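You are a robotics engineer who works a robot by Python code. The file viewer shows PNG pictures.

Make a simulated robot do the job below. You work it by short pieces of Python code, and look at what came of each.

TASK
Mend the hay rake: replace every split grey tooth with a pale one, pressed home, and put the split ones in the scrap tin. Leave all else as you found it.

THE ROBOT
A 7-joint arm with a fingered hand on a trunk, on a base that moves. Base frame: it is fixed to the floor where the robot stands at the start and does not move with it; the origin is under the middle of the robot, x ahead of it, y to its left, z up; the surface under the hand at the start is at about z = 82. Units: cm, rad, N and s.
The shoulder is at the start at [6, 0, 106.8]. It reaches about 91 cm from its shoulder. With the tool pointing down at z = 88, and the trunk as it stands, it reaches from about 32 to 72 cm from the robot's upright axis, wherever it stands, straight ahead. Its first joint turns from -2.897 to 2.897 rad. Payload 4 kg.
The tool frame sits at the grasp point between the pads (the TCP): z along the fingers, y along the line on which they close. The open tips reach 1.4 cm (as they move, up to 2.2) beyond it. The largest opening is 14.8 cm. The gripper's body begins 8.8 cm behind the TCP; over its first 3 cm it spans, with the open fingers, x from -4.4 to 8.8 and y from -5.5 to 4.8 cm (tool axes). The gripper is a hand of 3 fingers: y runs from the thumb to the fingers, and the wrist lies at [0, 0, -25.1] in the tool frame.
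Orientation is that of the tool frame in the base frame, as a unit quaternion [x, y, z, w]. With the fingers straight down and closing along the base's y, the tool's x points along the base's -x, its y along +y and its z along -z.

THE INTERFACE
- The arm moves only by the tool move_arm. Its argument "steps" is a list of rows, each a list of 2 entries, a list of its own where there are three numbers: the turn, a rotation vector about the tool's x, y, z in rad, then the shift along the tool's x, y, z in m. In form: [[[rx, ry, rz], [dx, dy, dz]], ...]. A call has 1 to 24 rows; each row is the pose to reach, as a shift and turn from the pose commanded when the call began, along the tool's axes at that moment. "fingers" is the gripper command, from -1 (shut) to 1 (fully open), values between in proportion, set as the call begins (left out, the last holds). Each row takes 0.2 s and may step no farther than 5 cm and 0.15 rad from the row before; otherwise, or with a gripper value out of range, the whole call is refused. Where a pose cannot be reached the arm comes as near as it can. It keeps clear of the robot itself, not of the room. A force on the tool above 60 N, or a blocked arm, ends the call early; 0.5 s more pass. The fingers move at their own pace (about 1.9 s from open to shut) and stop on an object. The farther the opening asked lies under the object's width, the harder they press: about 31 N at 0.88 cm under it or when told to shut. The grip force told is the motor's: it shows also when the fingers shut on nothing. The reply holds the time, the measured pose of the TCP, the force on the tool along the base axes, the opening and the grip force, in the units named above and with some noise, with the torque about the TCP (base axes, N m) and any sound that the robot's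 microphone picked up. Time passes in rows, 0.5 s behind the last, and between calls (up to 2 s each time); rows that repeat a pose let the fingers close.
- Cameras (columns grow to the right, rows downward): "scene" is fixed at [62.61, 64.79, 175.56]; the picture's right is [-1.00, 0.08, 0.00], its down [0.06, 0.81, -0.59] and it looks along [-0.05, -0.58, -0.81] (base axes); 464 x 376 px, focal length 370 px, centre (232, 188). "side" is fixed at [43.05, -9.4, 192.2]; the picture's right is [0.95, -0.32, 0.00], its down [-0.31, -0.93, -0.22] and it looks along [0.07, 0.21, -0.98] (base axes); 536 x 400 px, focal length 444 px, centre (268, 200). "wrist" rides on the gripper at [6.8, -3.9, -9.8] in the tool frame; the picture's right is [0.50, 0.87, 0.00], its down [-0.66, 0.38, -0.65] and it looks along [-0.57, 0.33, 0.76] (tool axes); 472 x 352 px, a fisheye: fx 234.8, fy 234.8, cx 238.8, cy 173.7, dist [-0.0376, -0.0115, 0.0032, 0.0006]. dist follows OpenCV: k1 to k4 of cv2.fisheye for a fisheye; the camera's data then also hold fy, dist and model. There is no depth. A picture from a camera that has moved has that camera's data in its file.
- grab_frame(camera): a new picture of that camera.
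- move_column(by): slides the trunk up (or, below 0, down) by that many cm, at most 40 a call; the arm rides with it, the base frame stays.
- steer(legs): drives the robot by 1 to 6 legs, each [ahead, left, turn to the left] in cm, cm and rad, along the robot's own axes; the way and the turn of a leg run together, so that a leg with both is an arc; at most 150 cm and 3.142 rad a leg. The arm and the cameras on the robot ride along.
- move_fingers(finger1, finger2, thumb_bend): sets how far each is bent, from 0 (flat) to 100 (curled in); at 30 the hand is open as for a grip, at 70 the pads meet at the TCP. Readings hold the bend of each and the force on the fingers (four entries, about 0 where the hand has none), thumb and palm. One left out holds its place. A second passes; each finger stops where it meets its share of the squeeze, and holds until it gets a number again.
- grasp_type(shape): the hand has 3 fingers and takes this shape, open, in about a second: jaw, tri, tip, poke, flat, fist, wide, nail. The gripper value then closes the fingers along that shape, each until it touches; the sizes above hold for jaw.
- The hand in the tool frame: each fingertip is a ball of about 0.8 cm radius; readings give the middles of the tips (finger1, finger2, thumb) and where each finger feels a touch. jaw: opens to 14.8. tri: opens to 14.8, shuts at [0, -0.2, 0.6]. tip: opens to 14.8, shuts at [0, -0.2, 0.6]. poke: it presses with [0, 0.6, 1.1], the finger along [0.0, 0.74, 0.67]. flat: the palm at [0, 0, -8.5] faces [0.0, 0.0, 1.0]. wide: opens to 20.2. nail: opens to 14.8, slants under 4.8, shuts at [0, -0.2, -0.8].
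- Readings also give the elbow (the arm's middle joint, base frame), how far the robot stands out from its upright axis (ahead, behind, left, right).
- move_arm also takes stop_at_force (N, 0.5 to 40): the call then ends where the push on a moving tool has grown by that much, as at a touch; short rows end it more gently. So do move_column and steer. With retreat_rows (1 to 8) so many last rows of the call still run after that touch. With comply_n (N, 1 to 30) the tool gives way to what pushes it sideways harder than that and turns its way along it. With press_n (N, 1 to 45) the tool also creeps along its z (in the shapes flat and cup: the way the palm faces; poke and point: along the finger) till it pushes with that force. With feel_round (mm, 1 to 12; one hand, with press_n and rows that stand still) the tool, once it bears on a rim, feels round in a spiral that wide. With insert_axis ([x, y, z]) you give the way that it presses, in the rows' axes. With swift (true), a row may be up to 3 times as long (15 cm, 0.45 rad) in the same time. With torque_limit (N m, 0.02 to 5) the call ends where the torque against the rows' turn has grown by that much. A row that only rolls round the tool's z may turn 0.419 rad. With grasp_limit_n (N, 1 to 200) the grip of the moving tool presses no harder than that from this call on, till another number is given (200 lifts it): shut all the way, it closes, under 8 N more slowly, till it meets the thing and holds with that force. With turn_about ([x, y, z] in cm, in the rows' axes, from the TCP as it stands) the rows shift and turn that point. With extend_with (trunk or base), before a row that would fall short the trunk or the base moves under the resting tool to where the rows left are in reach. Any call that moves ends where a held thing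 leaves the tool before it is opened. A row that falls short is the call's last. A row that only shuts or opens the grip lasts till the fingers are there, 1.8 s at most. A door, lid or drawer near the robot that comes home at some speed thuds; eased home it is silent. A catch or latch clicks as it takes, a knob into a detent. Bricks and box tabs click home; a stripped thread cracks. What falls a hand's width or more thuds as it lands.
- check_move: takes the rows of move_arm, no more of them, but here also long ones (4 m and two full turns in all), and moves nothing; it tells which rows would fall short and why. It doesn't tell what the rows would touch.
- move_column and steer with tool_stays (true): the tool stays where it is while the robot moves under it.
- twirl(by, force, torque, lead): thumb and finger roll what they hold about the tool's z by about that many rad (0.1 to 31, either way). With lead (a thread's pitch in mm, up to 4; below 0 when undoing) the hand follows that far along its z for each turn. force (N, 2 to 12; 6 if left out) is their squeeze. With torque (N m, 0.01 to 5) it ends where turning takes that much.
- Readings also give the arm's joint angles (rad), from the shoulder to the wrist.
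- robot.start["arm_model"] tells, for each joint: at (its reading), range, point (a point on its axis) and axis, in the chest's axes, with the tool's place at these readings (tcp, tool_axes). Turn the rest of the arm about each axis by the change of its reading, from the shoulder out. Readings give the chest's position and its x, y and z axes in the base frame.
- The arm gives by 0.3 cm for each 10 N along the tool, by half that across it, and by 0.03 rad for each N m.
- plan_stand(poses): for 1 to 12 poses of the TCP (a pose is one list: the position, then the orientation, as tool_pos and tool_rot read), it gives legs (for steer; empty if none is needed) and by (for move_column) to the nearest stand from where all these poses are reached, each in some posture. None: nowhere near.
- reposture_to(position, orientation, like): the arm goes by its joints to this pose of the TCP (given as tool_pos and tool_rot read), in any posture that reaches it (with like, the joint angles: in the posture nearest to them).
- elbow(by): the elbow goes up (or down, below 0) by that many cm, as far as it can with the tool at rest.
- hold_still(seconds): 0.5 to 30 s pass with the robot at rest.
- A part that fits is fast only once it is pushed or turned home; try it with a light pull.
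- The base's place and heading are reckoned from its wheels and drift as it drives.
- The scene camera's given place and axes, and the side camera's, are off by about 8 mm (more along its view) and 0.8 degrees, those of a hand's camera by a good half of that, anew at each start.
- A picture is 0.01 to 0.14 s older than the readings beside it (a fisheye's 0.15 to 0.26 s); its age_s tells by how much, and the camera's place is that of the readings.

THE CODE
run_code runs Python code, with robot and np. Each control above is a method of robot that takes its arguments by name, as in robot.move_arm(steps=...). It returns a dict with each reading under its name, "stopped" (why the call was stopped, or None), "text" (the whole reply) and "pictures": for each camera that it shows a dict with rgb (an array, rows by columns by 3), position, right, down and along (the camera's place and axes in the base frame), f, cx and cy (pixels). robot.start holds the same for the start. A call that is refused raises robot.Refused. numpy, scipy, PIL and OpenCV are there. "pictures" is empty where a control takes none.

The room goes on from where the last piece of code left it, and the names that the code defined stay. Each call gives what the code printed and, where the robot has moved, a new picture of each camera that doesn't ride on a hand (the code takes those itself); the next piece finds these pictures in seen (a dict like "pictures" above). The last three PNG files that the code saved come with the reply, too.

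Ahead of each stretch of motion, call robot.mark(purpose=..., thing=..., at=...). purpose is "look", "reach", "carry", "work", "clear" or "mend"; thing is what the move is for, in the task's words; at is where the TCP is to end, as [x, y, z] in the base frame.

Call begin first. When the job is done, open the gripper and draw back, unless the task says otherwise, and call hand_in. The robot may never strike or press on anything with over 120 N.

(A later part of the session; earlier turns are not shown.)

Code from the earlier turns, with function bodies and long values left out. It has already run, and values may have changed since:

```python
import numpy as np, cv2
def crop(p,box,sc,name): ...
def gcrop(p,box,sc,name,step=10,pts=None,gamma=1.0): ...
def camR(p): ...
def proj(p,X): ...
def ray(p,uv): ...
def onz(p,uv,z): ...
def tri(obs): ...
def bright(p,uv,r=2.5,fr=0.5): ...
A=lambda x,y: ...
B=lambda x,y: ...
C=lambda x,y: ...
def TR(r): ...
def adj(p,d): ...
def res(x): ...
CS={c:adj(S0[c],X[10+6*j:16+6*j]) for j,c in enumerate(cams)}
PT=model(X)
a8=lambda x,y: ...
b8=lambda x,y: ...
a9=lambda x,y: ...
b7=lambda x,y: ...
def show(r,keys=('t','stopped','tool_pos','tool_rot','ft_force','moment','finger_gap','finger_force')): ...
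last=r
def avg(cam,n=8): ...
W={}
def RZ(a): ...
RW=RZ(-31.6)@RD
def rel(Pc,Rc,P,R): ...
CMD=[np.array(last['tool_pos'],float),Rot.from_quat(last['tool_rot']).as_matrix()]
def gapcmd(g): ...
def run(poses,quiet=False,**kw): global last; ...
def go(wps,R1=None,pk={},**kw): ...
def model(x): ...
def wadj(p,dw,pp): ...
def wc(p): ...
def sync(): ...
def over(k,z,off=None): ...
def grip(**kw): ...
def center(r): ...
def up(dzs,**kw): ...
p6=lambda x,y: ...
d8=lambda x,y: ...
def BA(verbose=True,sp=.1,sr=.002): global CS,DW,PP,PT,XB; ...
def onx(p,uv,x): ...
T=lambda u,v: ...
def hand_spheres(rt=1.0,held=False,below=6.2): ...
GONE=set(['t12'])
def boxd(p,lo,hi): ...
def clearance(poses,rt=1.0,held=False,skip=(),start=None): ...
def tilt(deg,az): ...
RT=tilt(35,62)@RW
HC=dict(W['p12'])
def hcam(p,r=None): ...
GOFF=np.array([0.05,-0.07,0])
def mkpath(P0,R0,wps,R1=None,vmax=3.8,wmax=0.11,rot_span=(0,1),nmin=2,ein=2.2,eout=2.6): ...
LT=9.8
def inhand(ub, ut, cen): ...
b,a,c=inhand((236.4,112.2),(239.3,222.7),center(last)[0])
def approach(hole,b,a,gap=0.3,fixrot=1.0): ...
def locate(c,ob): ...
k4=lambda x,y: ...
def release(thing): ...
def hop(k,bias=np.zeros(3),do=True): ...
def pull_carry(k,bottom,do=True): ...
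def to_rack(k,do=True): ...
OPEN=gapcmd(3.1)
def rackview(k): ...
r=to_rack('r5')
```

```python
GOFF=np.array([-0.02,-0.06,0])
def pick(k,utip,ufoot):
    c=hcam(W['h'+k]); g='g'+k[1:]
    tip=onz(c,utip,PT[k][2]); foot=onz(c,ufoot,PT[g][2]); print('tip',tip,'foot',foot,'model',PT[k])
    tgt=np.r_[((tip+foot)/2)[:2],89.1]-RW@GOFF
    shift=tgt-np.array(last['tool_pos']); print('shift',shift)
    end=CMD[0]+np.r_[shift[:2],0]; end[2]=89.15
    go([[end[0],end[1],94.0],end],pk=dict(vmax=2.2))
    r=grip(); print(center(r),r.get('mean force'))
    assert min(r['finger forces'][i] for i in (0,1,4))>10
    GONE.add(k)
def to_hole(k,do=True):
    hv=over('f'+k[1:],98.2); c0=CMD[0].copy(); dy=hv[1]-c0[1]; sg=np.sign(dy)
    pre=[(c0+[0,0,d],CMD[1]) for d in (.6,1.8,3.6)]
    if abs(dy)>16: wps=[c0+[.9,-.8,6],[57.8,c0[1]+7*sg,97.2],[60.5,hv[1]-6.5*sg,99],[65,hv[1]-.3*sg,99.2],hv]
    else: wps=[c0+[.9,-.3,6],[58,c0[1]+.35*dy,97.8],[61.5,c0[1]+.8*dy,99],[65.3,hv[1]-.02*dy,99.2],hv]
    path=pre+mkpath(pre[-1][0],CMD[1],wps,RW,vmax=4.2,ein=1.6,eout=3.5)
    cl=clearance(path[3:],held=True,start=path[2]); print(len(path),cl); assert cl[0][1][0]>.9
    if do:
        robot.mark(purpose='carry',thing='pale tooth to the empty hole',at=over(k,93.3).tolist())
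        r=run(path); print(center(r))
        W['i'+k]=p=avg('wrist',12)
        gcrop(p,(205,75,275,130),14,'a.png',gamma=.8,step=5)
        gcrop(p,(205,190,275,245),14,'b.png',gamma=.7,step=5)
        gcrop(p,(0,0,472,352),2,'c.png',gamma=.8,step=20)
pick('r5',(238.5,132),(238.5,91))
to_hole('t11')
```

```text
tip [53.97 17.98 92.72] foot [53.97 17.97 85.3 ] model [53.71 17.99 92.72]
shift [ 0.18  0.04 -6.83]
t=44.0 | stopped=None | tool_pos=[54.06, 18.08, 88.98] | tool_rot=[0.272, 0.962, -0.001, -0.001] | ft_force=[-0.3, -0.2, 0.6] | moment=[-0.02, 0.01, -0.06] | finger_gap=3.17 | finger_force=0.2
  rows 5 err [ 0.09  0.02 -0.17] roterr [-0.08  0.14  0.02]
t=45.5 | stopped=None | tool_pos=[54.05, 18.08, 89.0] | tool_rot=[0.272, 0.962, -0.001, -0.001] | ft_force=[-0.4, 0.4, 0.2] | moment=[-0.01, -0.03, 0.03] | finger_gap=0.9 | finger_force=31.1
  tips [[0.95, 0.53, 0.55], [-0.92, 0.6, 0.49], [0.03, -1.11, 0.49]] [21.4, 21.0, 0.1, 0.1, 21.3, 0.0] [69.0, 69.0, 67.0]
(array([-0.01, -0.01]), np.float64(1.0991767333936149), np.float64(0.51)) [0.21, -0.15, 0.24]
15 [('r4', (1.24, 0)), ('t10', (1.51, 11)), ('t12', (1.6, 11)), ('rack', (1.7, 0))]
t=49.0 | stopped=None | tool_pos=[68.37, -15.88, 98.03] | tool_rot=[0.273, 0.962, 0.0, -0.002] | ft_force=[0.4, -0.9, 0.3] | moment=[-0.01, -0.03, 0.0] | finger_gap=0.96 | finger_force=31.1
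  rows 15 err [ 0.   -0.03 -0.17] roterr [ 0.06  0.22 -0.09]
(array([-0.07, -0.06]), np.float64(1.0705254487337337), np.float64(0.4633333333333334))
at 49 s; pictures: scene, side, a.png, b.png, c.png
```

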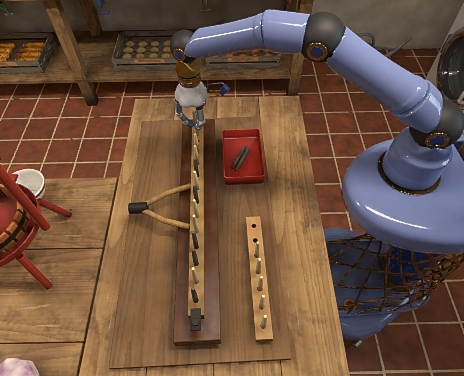

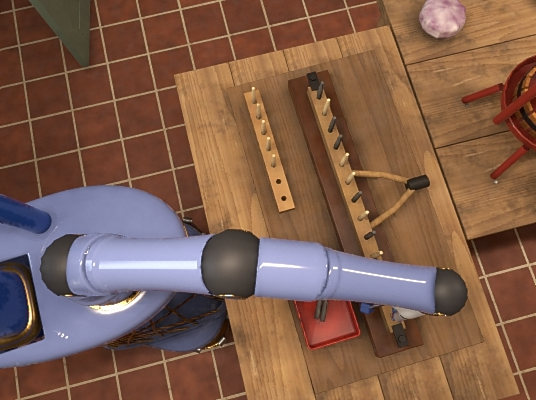

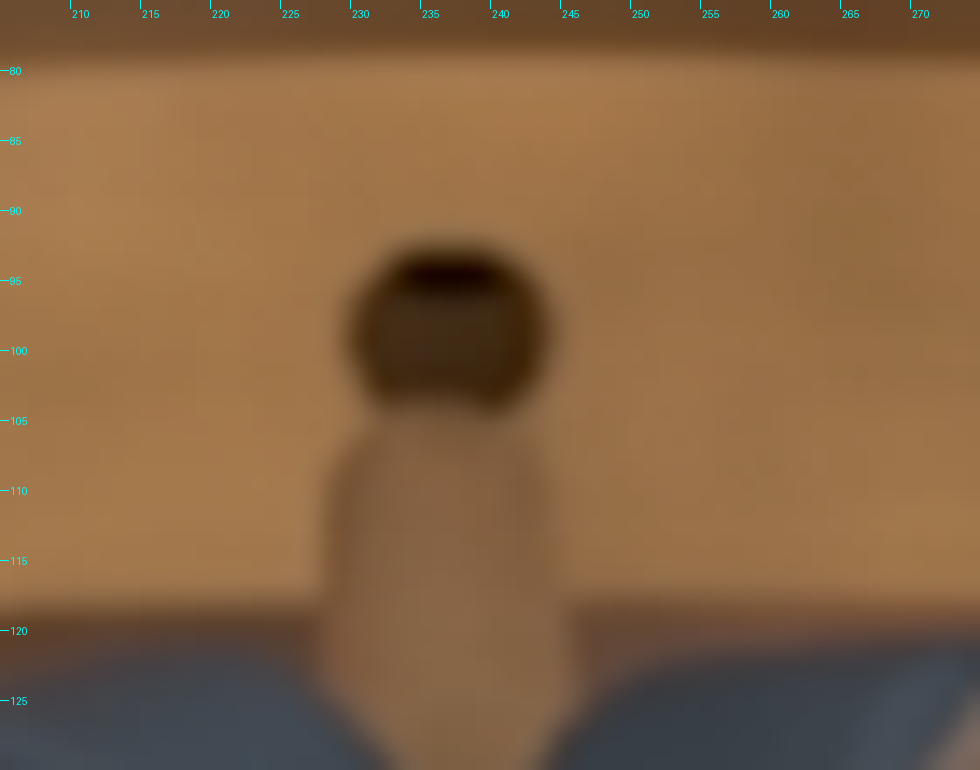

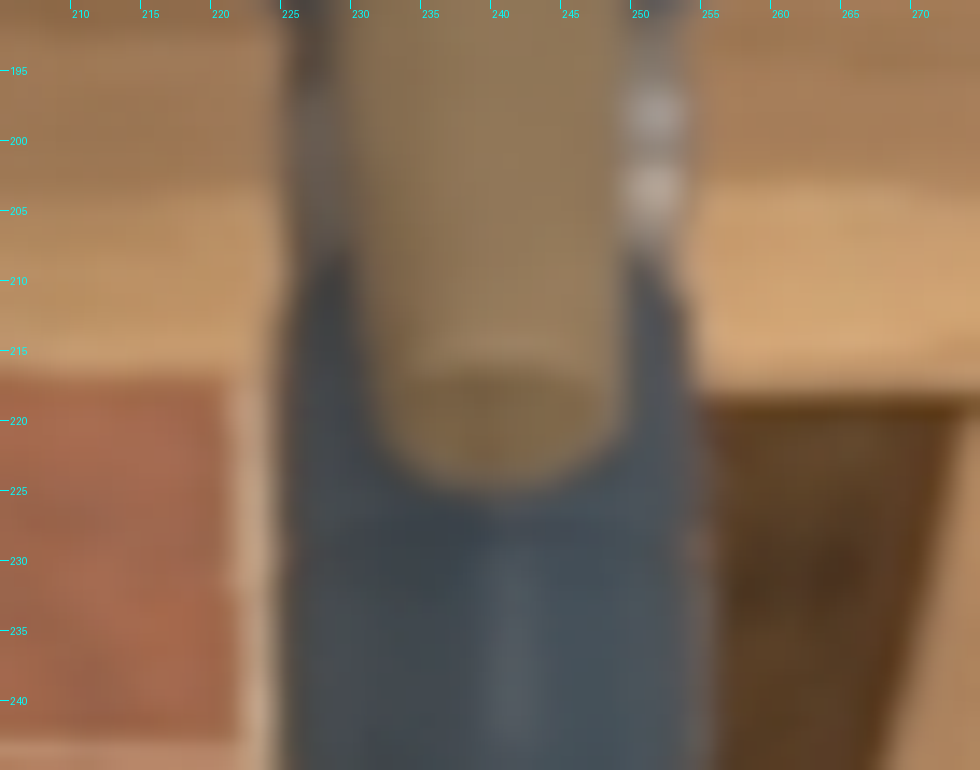

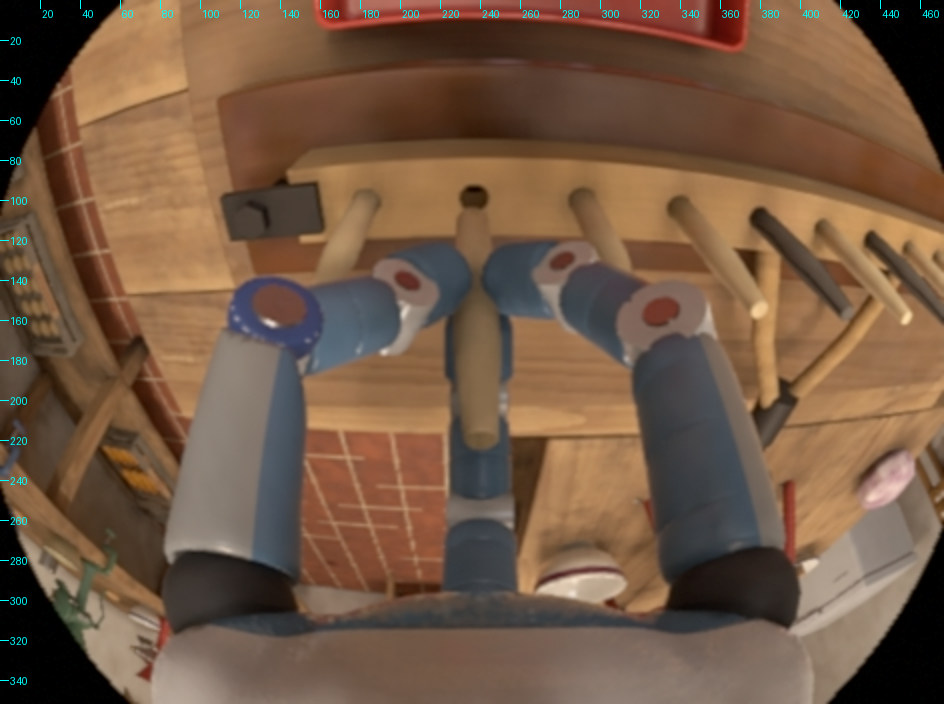

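```python
def lower(k,uh,ub,ut):
    global b,a
    b,a,c=inhand(ub,ut,center(last)[0]); Pm,Rm=TR(last)
    hole=onz(hcam(W['i'+k]),uh,PT['f12'][2]); print('b',b,'a',a,'hole',hole,'bottom',Pm+Rm@b,'model',PT['f'+k[1:]])
    Pn,Rn=approach(hole,b,a,gap=.4); print('move',Pn-CMD[0])
    r=go([Pn],Rn,pk=dict(vmax=1.3))
    W['j'+k]=p=avg('wrist',12)
    gcrop(p,(205,85,275,135),14,'a.png',gamma=.7,step=5,pts=proj(HC,np.array([b,b+a*.4])))
def press(k):
    robot.mark(purpose='work',thing='pale tooth, pressed home',at=over(k,93.3).tolist())
    r=run([(CMD[0],CMD[1])]*2,press_n=30,feel_round=3)
    print([l for l in r['text'].split('\n') if 'heard' in l or 'first touch' in l or 'mean' in l], 'tip z',(TR(r)[0]+TR(r)[1]@(b-a*LT))[2])
    W['k'+k]=p=avg('wrist',12)
    gcrop(p,(0,70,472,245),2.6,'b.png',gamma=.8,step=20,pts=proj(HC,np.array([b-a*LT])))
    return r
lower('t11',(237.1,98.9),(236.1,110.3),(240.5,220.5))
```

```text
b [-0.04 -0.19  5.97] a [ 0.   -0.03  1.  ] hole [ 68.44 -15.99  89.49] bottom [ 68.28 -16.06  92.06] model [ 68.35 -15.91  89.49]
move [ 0.02 -0.08 -2.18]
t=50.1 | stopped=None | tool_pos=[68.43, -15.94, 95.77] | tool_rot=[0.272, 0.962, 0.014, 0.006] | ft_force=[0.9, 0.6, -0.5] | moment=[-0.02, -0.07, -0.01] | finger_gap=0.97 | finger_force=31.2
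  rows 2 err [ 0.04 -0.01 -0.25] roterr [-0.03  0.14  0.03]
at 50 s; pictures: scene, side, a.png
```

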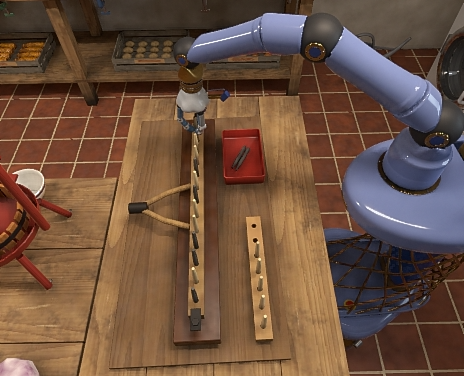

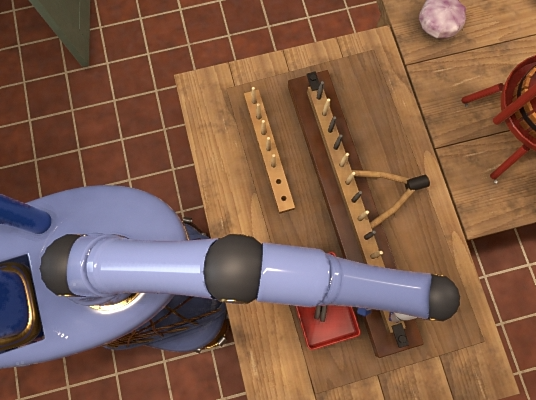

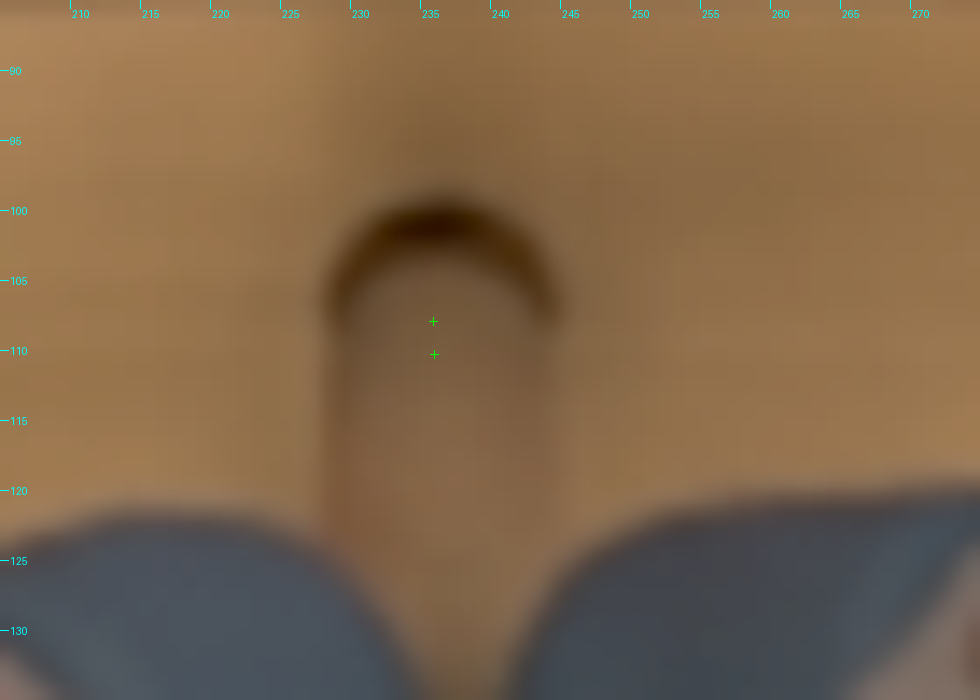

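```python
r=press('t11')
```

```text
t=53.6 | stopped=stopped in row 2: it sank and bears again, or is held from two sides; the commanded pose is now the measured one | tool_pos=[68.49, -15.9, 93.35] | tool_rot=[0.273, 0.962, 0.01, 0.003] | ft_force=[-2.2, 1.7, 4.9] | moment=[0.0, -0.02, -0.03] | finger_gap=1.07 | finger_force=31.6
  rows 2 err [ 0.1   0.03 -2.67] roterr [-0.38  0.59 -0.08]
['mean force: [-0.4, 0.2, 4.91]', 'the tool went since the first touch: [-0.02, 0.02, -0.03]', 'heard: snap'] tip z 97.18052213041817
at 54 s; pictures: scene, side, b.png
```

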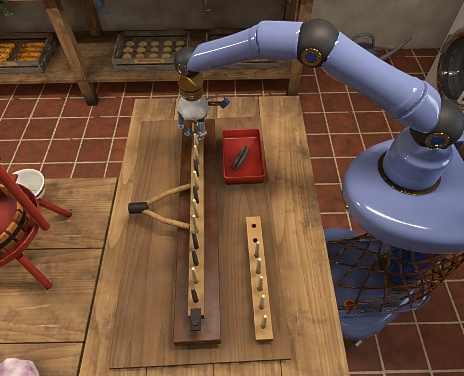

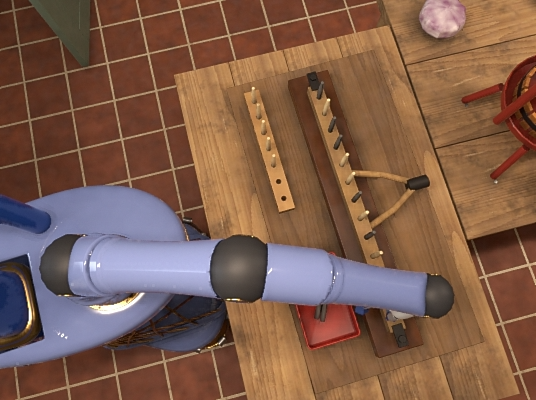

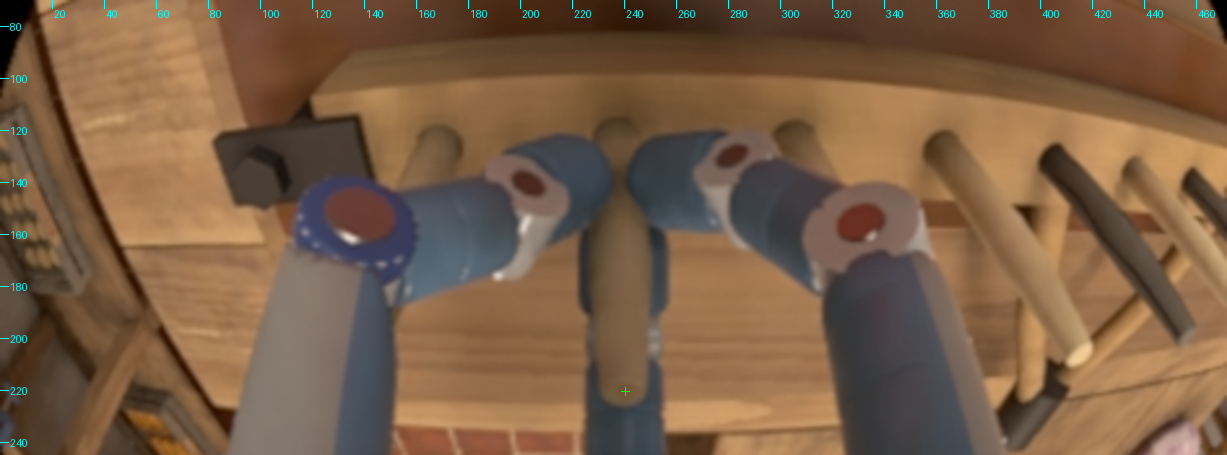

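```python
def nextgrey(done,k):
    GONE.discard(done)
    r=release('pale tooth'); show(r)
    r=hop(k,bias=np.array([0.03,0,0.1]))
    W['d'+k]=p=avg('wrist',8)
    gcrop(p,(90,80,400,245),3.5,'a.png',gamma=.7,pts=proj(HC,np.array([GOFF+[0,0,4.05],GOFF+[0,0,-3.65]])))
nextgrey('t11','t8')
```

```text
t=55.2 | stopped=None | tool_pos=[68.51, -15.91, 93.32] | tool_rot=[0.273, 0.962, 0.011, 0.003] | ft_force=[-0.1, -0.9, -0.4] | moment=[0.01, 0.0, 0.0] | finger_gap=3.06 | finger_force=0.0
13 [('t10', (0.52, 1)), ('t12', (0.55, 0)), ('t7', (0.58, 12)), ('t9', (0.65, 10))]
t=58.2 | stopped=None | tool_pos=[68.98, -2.07, 93.3] | tool_rot=[0.273, 0.962, 0.002, -0.003] | ft_force=[-0.5, -0.1, 0.2] | moment=[-0.01, 0.01, 0.01] | finger_gap=3.01 | finger_force=0.0
  rows 13 err [ 0.22 -0.02 -0.35] roterr [ 0.31  0.27 -0.09]
at 58 s; pictures: scene, side, a.png
```

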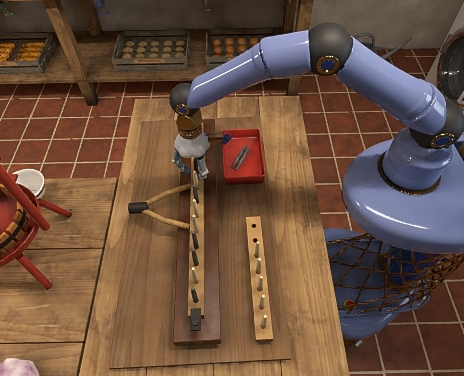

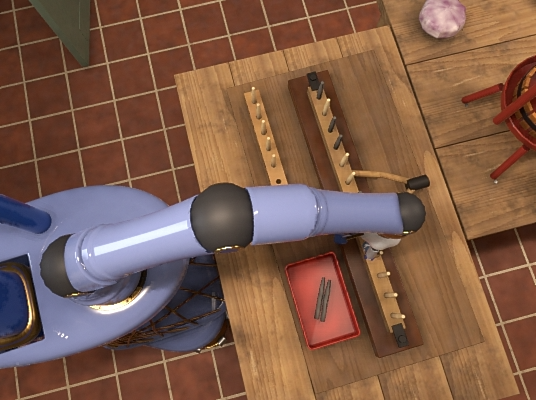

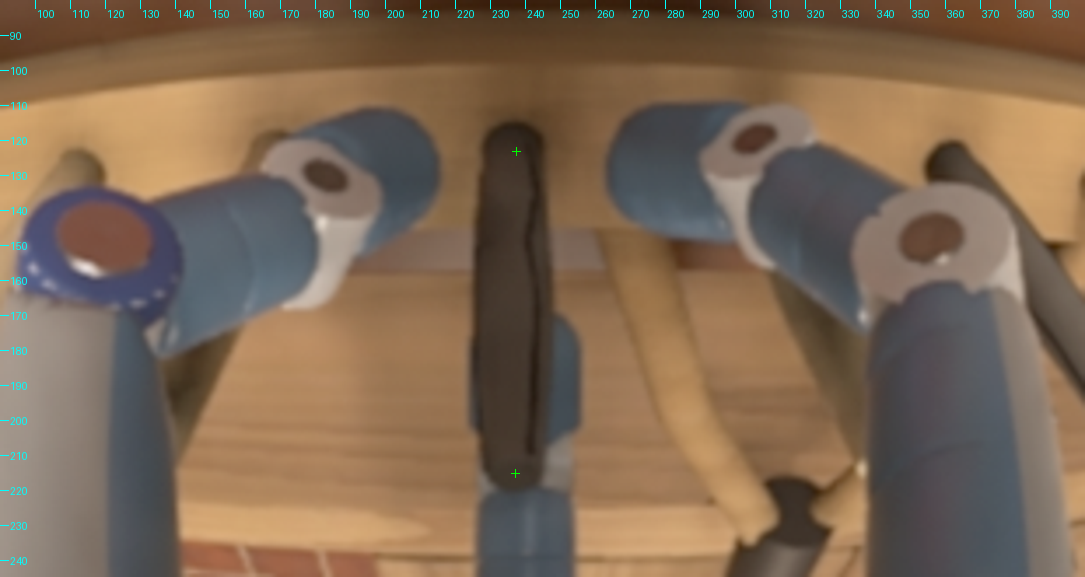

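```python
for uv in [(316,318),(323,279),(321,320),(330,281)]: print(onz(CS['side'],uv,83))
def pull_carry(k,bottom,do=True):
    c0=CMD[0].copy(); drop=np.array(bottom)-RT@[0,0,6.1]
    pre=[(c0+[0,0,d],CMD[1]) for d in (.3,.8,1.6,2.7,4.0,5.2)]
    z=c0[2]+5.9; dy=drop[1]-c0[1]
    if c0[1]<10:
        wps=[[c0[0]-1.2,c0[1],z],[62.0,c0[1]+.2*dy,z],[drop[0]+1.8,drop[1]-.18*dy,94.5],drop]; span=(.2,.95)
    else:
        wps=[[c0[0]-1.2,c0[1]-.1,z],[62.5,c0[1]-3,z+.8],[59.5,(c0[1]-3+drop[1]+12)/2,z+.8],[56.5,drop[1]+12,z-.7],[drop[0]+1.0,drop[1]+2.6,93.3],drop]
        span=(.4,.97)
    path=pre+mkpath(pre[-1][0],CMD[1],wps,RT,rot_span=span,wmax=.135,vmax=4.4,ein=2.2)
    GONE.add(k)
    c1=clearance(path[5:],held=True,start=path[4]); c2=clearance([path[-1]],rt=2.35,start=path[-1]); print(len(path),c1,c2)
    assert c1[0][1][0]>.9 and c2[0][1][0]>.7 and len(path)<=24
    if do:
        robot.mark(purpose='carry',thing='split grey tooth to the scrap tin',at=drop.tolist())
        r=run(path); print([l for l in r['text'].split('\n') if 'heard' in l],r['finger forces']); return r
def held(r): return r['stopped'] is None and min(r['finger forces'][i] for i in (0,1,4))>8 and center(r)[1]>.93
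def old_out(k,bottom,spare):
    pull_carry(k,bottom,do=False)
    r=grip(); print(center(r),r.get('mean force')); assert held(r)
    r=pull_carry(k,bottom); assert held(r)
    gcrop(avg('wrist',3),(0,0,472,352),1.6,'c.png',step=0,gamma=.8)
    assert np.abs(r['ft_force']).max()<3
    r=release('split grey tooth'); show(r); print([l for l in r['text'].split('\n') if 'heard' in l])
    r=to_rack(spare); rackview(spare)
old_out('t8',[50.6,-15.6,84.3],'r4')
```

```text
[ 52.08 -16.2   83.  ]
[56.68 -8.04 83.  ]
[ 53.07 -16.99  83.  ]
[58.15 -9.01 83.  ]
14 [('tin', (1.08, 8)), ('t7', (1.4, 0)), ('t9', (1.49, 0)), ('floor', (1.55, 8))] [('tin', (0.86, 0)), ('board', (4.61, 0)), ('floor', (4.66, 0)), ('head', (6.56, 0))]
t=60.4 | stopped=None | tool_pos=[68.91, -2.02, 93.29] | tool_rot=[0.272, 0.962, 0.003, -0.003] | ft_force=[-0.6, -0.7, -1.6] | moment=[0.01, -0.02, 0.03] | finger_gap=0.96 | finger_force=21.4
  tips [[0.89, 0.56, 0.49], [-0.9, 0.64, 0.49], [-0.06, -1.1, 0.52]] [18.3, 17.7, 0.1, 0.0, 20.2, 0.0] [69.0, 69.0, 67.0]
(array([-0.03, -0.01]), np.float64(1.0864138500741825), np.float64(0.5)) [-0.43, -0.63, -0.05]
14 [('tin', (1.08, 8)), ('t7', (1.4, 0)), ('t9', (1.49, 0)), ('floor', (1.55, 8))] [('tin', (0.86, 0)), ('board', (4.61, 0)), ('floor', (4.66, 0)), ('head', (6.56, 0))]
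t=64.3 | stopped=None | tool_pos=[52.53, -12.47, 89.15] | tool_rot=[0.258, 0.919, -0.293, -0.065] | ft_force=[0.2, 0.1, -0.2] | moment=[0.0, 0.02, 0.01] | finger_gap=0.94 | finger_force=21.6
  rows 14 err [ 0.29  0.04 -0.15] roterr [0.2  0.17 0.16]
['heard: pop'] [20.1, 19.4, 0.0, 0.1, 22.7, 0.0]
t=65.5 | stopped=None | tool_pos=[52.53, -12.46, 89.16] | tool_rot=[0.258, 0.919, -0.293, -0.065] | ft_force=[-0.5, -0.2, 0.2] | moment=[-0.03, -0.04, -0.03] | finger_gap=3.13 | finger_force=0.0
[]
11 [('tin', (1.26, 0)), ('r4', (2.46, 10)), ('r3', (2.49, 10)), ('board', (4.84, 0))]
t=68.2 | stopped=None | tool_pos=[53.89, 22.78, 95.86] | tool_rot=[0.272, 0.962, 0.001, -0.001] | ft_force=[-0.2, -0.9, -0.2] | moment=[-0.03, 0.0, -0.04] | finger_gap=3.12 | finger_force=0.0
  rows 11 err [ 0.05  0.23 -0.14] roterr [0.14 0.08 0.02]
[[233.89 129.59]
 [235.04  89.11]]
at 68 s; pictures: scene, side, c.png, a.png, b.png
```

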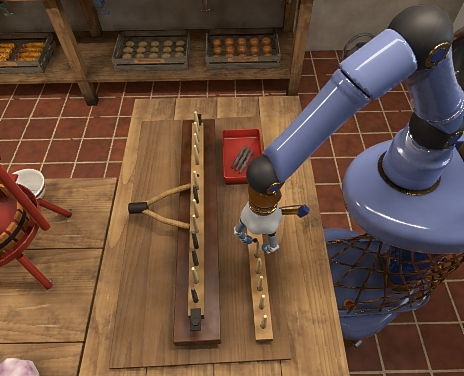

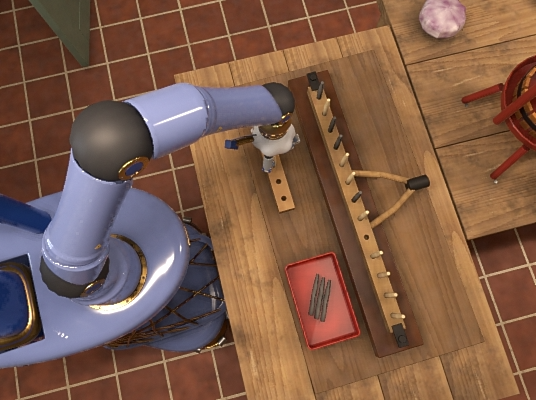

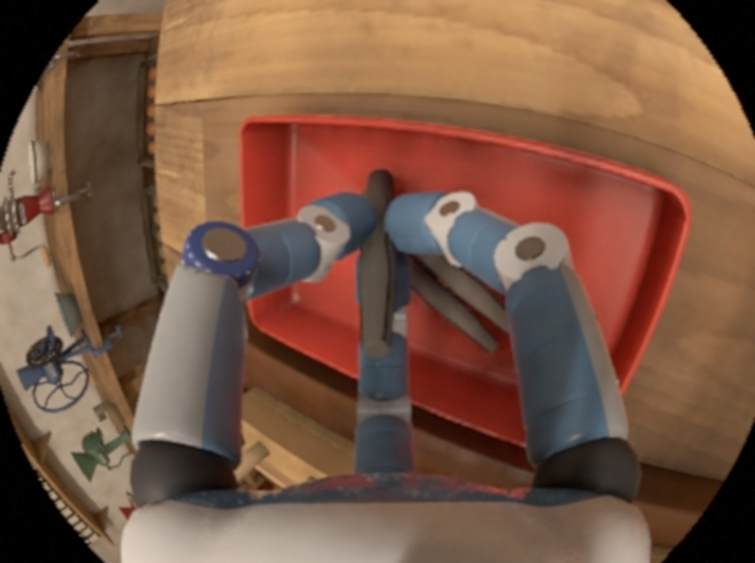

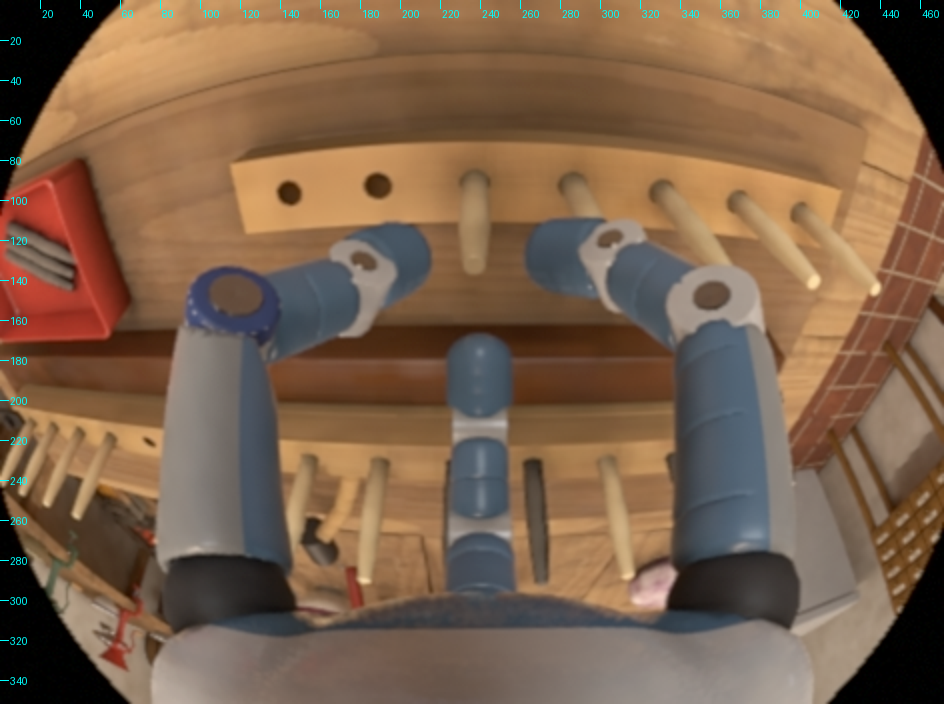

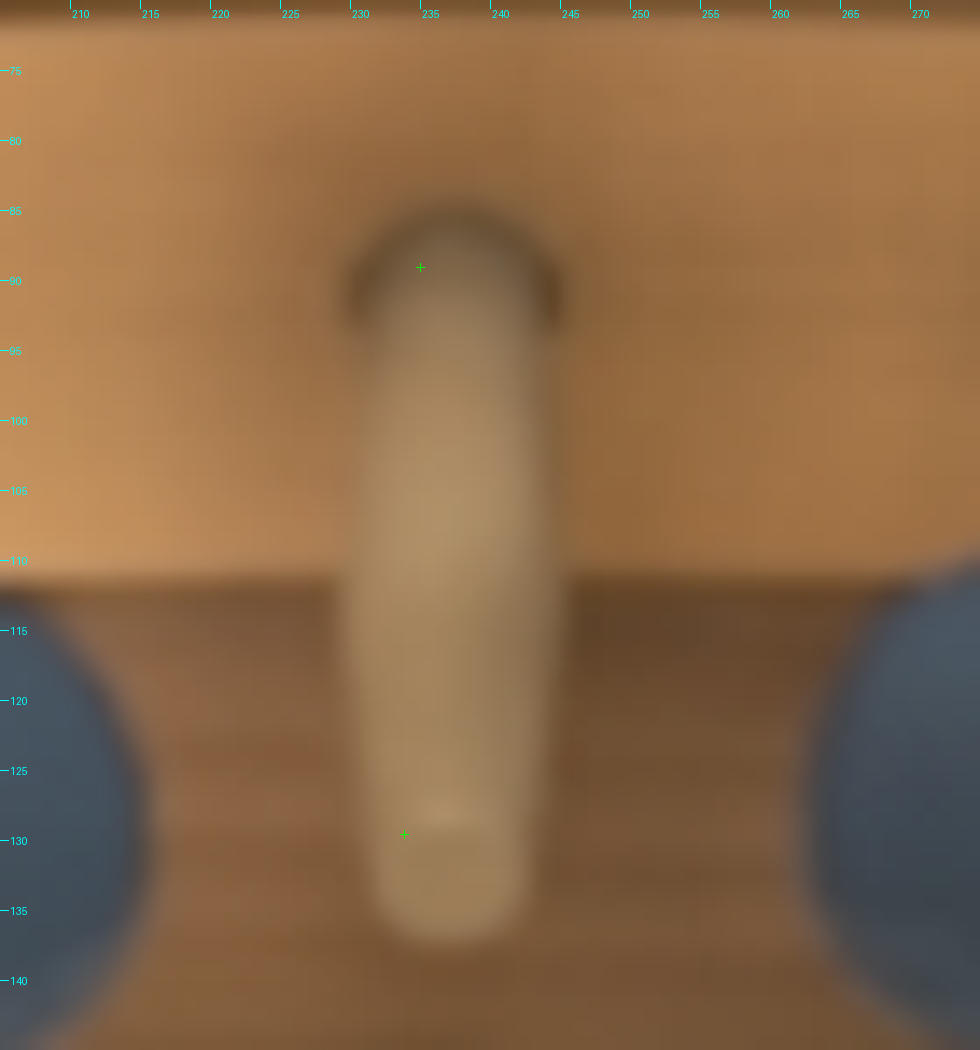

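```python
pick('r4',(237.0,132.8),(237.4,91.2))
to_hole('t8')
```

```text
tip [54.07 22.68 92.72] foot [54.04 22.7  85.3 ] model [53.82 22.49 92.72]
shift [ 0.18 -0.03 -6.76]
t=69.6 | stopped=None | tool_pos=[54.1, 22.54, 88.93] | tool_rot=[0.272, 0.962, 0.001, -0.001] | ft_force=[-0.8, -0.2, -0.9] | moment=[0.03, 0.03, -0.02] | finger_gap=3.12 | finger_force=0.1
  rows 5 err [ 0.08  0.02 -0.22] roterr [0.14 0.08 0.02]
t=71.3 | stopped=None | tool_pos=[54.07, 22.56, 88.9] | tool_rot=[0.272, 0.962, 0.001, -0.001] | ft_force=[0.1, -0.1, 1.2] | moment=[0.0, -0.03, -0.01] | finger_gap=1.01 | finger_force=30.4
  tips [[0.73, 0.51, 0.48], [-0.88, 0.66, 0.54], [-0.02, -1.1, 0.38]] [27.1, 28.7, 0.0, 0.1, 27.9, 0.1] [70.0, 69.0, 67.0]
(array([-0.14, -0.07]), np.float64(1.0400373988840892), np.float64(0.4666666666666666)) [0.0, 0.11, 0.14]
13 [('r3', (1.28, 0)), ('t7', (1.51, 9)), ('t9', (1.6, 9)), ('rack', (1.69, 0))]
t=74.3 | stopped=None | tool_pos=[68.84, -2.21, 97.89] | tool_rot=[0.271, 0.963, 0.001, -0.001] | ft_force=[-1.4, 0.7, -1.1] | moment=[-0.01, 0.02, 0.0] | finger_gap=1.02 | finger_force=30.6
  rows 13 err [ 0.11 -0.16 -0.31] roterr [0.14 0.08 0.17]
(array([-0.21, -0.1 ]), np.float64(1.0158943843446782), np.float64(0.47333333333333333))
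at 74 s; pictures: scene, side, a.png, b.png, c.png
```

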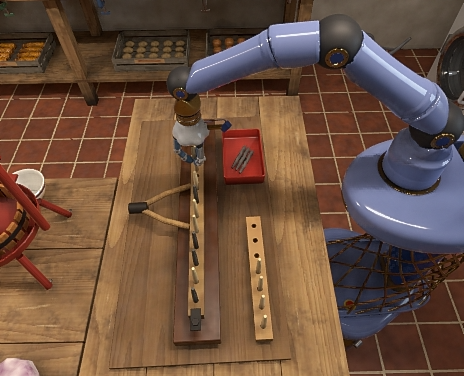

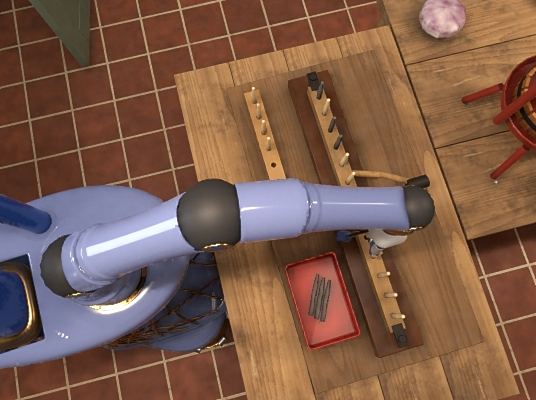

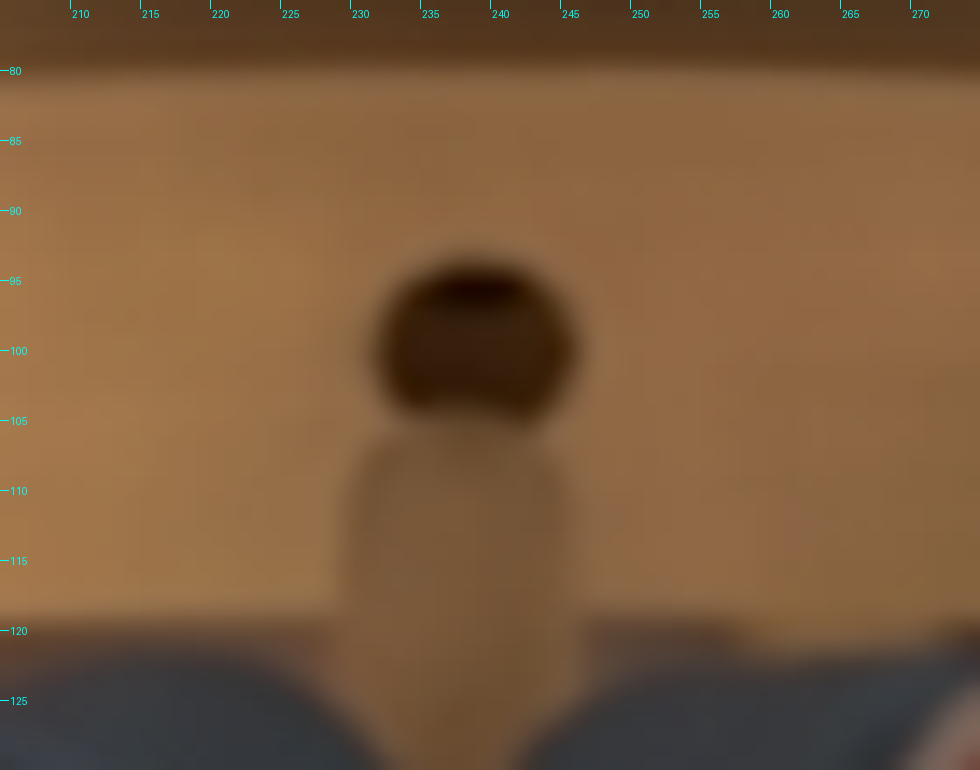

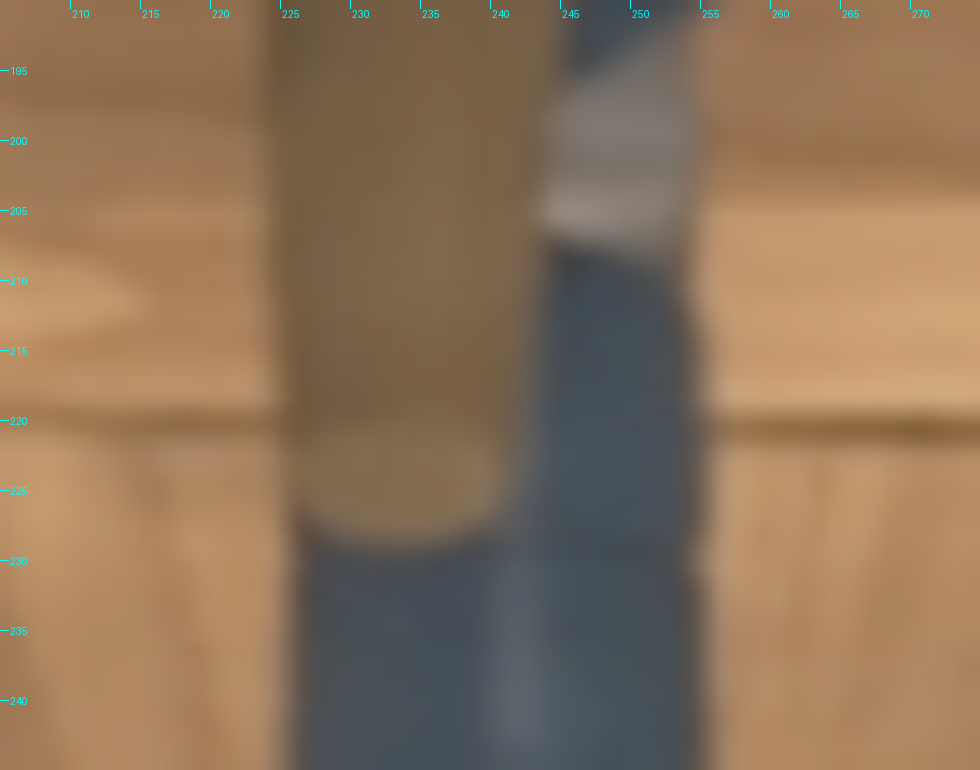

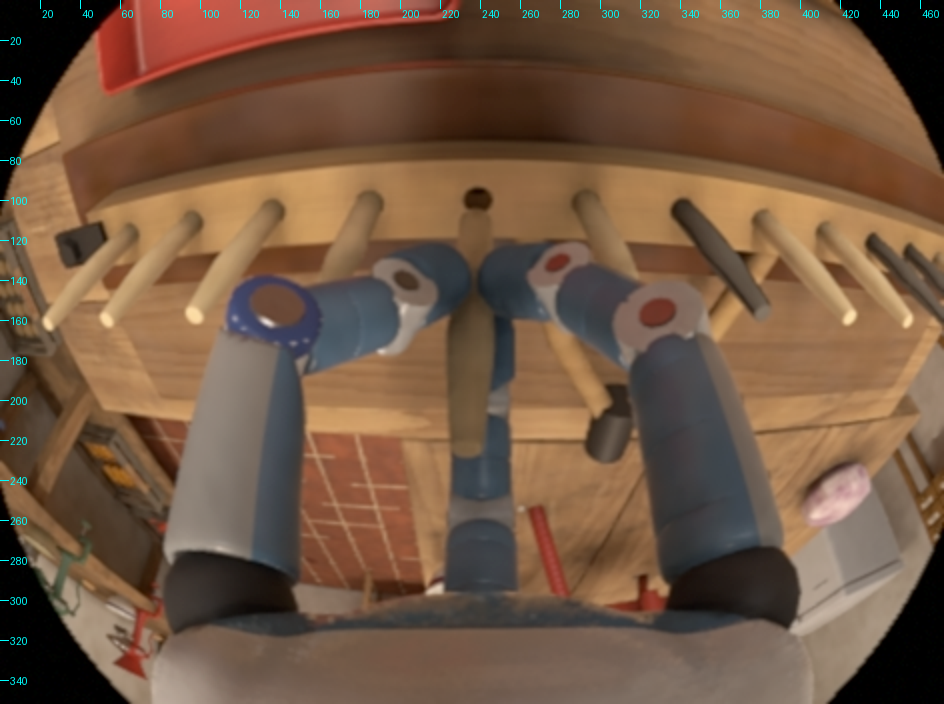

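```python
lower('t8',(238.9,100.0),(237.6,110.8),(233.5,224.3))
r=press('t8')
```

```text
b [ 0.01 -0.09  5.9 ] a [ 0.04 -0.    1.  ] hole [68.98 -2.16 89.49] bottom [68.78 -2.27 91.99] model [68.72 -2.11 89.49]
move [-0.01  0.21 -2.11]
t=75.1 | stopped=None | tool_pos=[68.86, -1.88, 95.86] | tool_rot=[0.271, 0.962, -0.004, 0.021] | ft_force=[-0.2, -0.8, 0.2] | moment=[-0.02, 0.02, 0.0] | finger_gap=1.02 | finger_force=30.9
  rows 2 err [ 0.14 -0.04 -0.23] roterr [-0.05 -0.2   0.14]
t=81.3 | stopped=stopped in row 2: it sank and bears again, or is held from two sides; the commanded pose is now the measured one | tool_pos=[68.23, -1.49, 90.97] | tool_rot=[0.273, 0.961, -0.046, -0.011] | ft_force=[-2.8, 0.4, 4.6] | moment=[-0.06, 0.02, -0.03] | finger_gap=1.05 | finger_force=30.6
  rows 2 err [-0.49  0.35 -5.12] roterr [-3.68  4.63 -0.22]
['mean force: [-2.42, 0.59, 8.0]', 'the tool went since the first touch: [-0.6, 0.24, -2.42]', 'heard: snap'] tip z 94.85691554357328
at 81 s; pictures: scene, side, a.png, b.png
```

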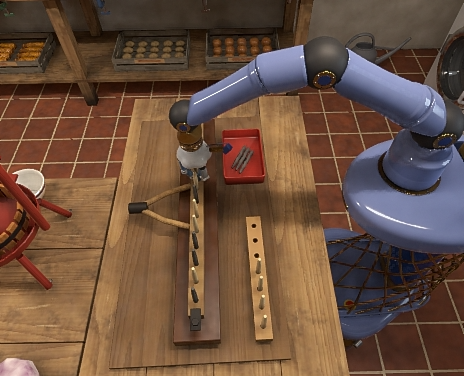

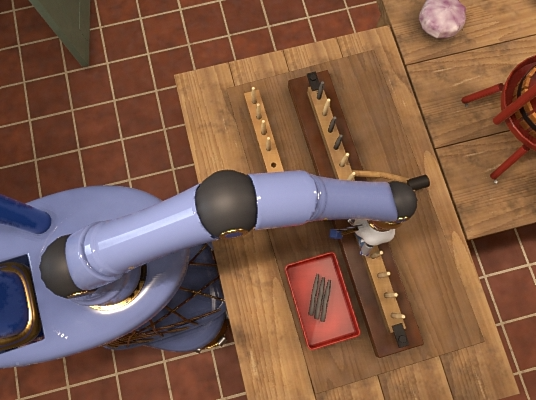

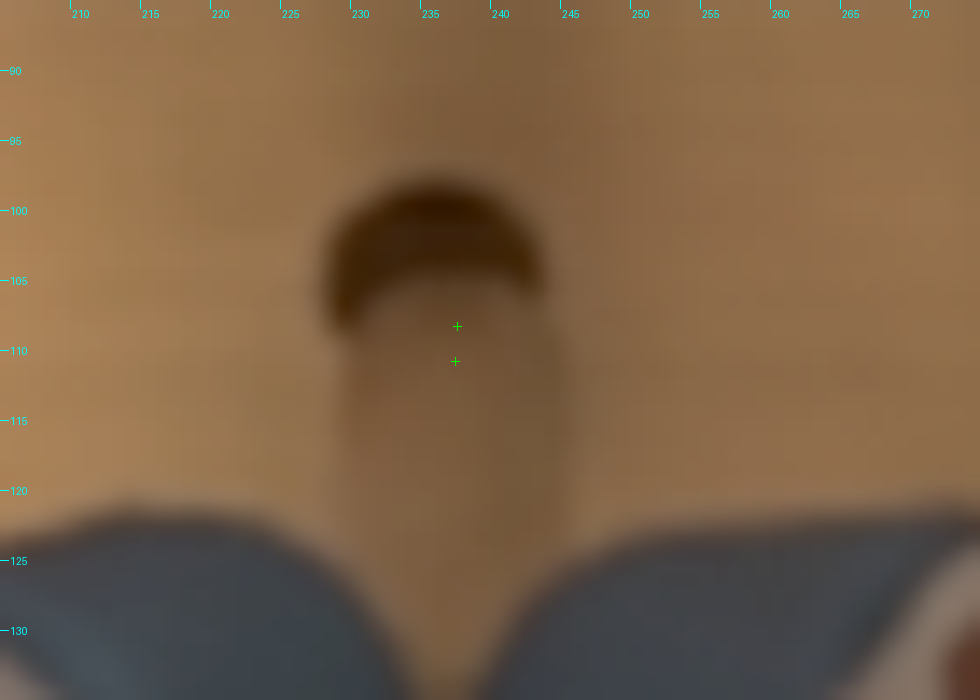

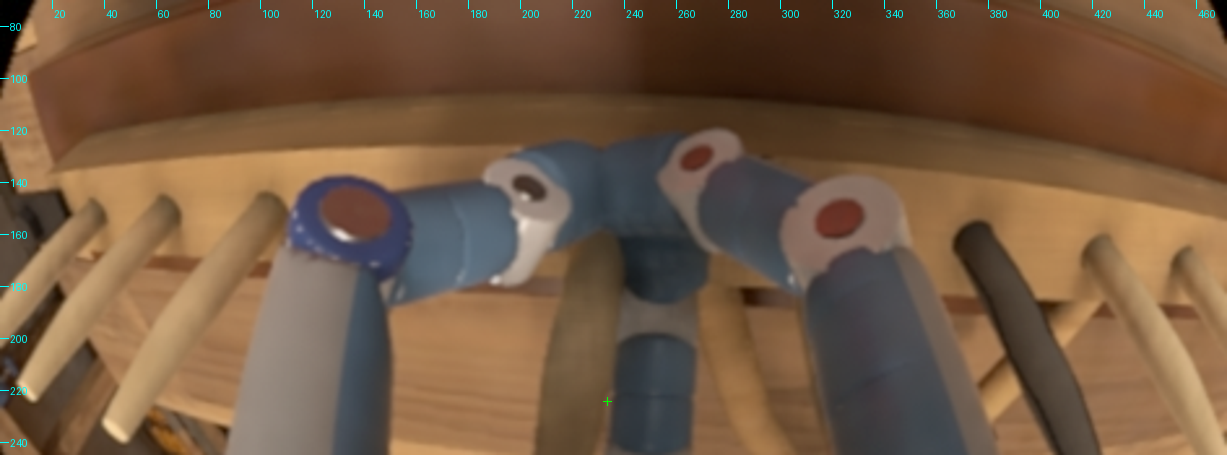

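```python
print(r['text'])
p=W['kt8']; c=hcam(p)
ks=[k for k in PT if k[0] in 'tf']
gcrop(p,(0,0,472,352),2.6,'a.png',gamma=.7,step=20,pts=proj(c,np.array([PT[k] for k in ks])))
SC=avg('scene'); gcrop(SC,(165,135,225,215),12,'b.png',gamma=.8,pts=proj(CS['scene'],np.array([PT['t8'],PT['f8']])))
SD=avg('side'); gcrop(SD,(330,195,420,290),10,'c.png',gamma=.8)
print(clearance([(CMD[0],CMD[1])],rt=1.0),clearance([(CMD[0],CMD[1])],rt=2.35))
Pm,Rm=TR(last)
for k in ['t9','t8','t7','f8']: print(k,Rm.T@(PT[k]-Pm))
```

```text
t: 81.3
tool_pos: [68.23, -1.49, 90.97]
tool_rot: [0.273, 0.961, -0.046, -0.011]
ft_force: [-2.8, 0.4, 4.6]
mean force: [-2.42, 0.59, 8.0]
moment: [-0.06, 0.02, -0.03]
finger_gap: 1.05
finger_force: 30.6
shape: jaw
bend: [73.0, 75.0, 66.0]
finger forces: [0.0, 0.0, 0.0, 0.0, 0.0, 0.1]
fingertips: [[0.52, -0.24, 0.03], [0.6, 0.51, 0.02], [-0.05, -0.97, 0.15]]
joint angles: [0.047, 0.934, -0.126, 1.267, 0.016, 0.983, -1.148]
elbow: [41.35, 5.17, 131.71]
joints allow a turn about the tool's z of: [4.712, -2.269]
the tool went since the first touch: [-0.6, 0.24, -2.42]
trunk travel left (down, up): [-58.2, 0.8]
robot x, y, heading: [6.55, 7.05, 0.0]
stands out: [67.8, 33.9, 32.7, 31.6]
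chest position: [6.3, 7.18, 114.63]
chest axes: [[1.0, 0.0014, 0.0004], [-0.0014, 1.0, -0.0002], [-0.0004, 0.0002, 1.0]]
heard: snap
stopped in row 2: it sank and bears again, or is held from two sides; the commanded pose is now the measured one
[('head', (-0.28, 0)), ('t7', (0.65, 0)), ('t9', (1.31, 0)), ('board', (2.92, 0))] [('head', (-0.35, 0)), ('t7', (0.8, 0)), ('t9', (1.34, 0)), ('board', (2.85, 0))]
t9 [-3.08 -4.82 -5.79]
t8 [-0.77 -0.86 -6.18]
t7 [ 1.55  3.1  -6.56]
f8 [-0.74 -0.13  1.51]
at 81 s; pictures: a.png, b.png, c.png
```

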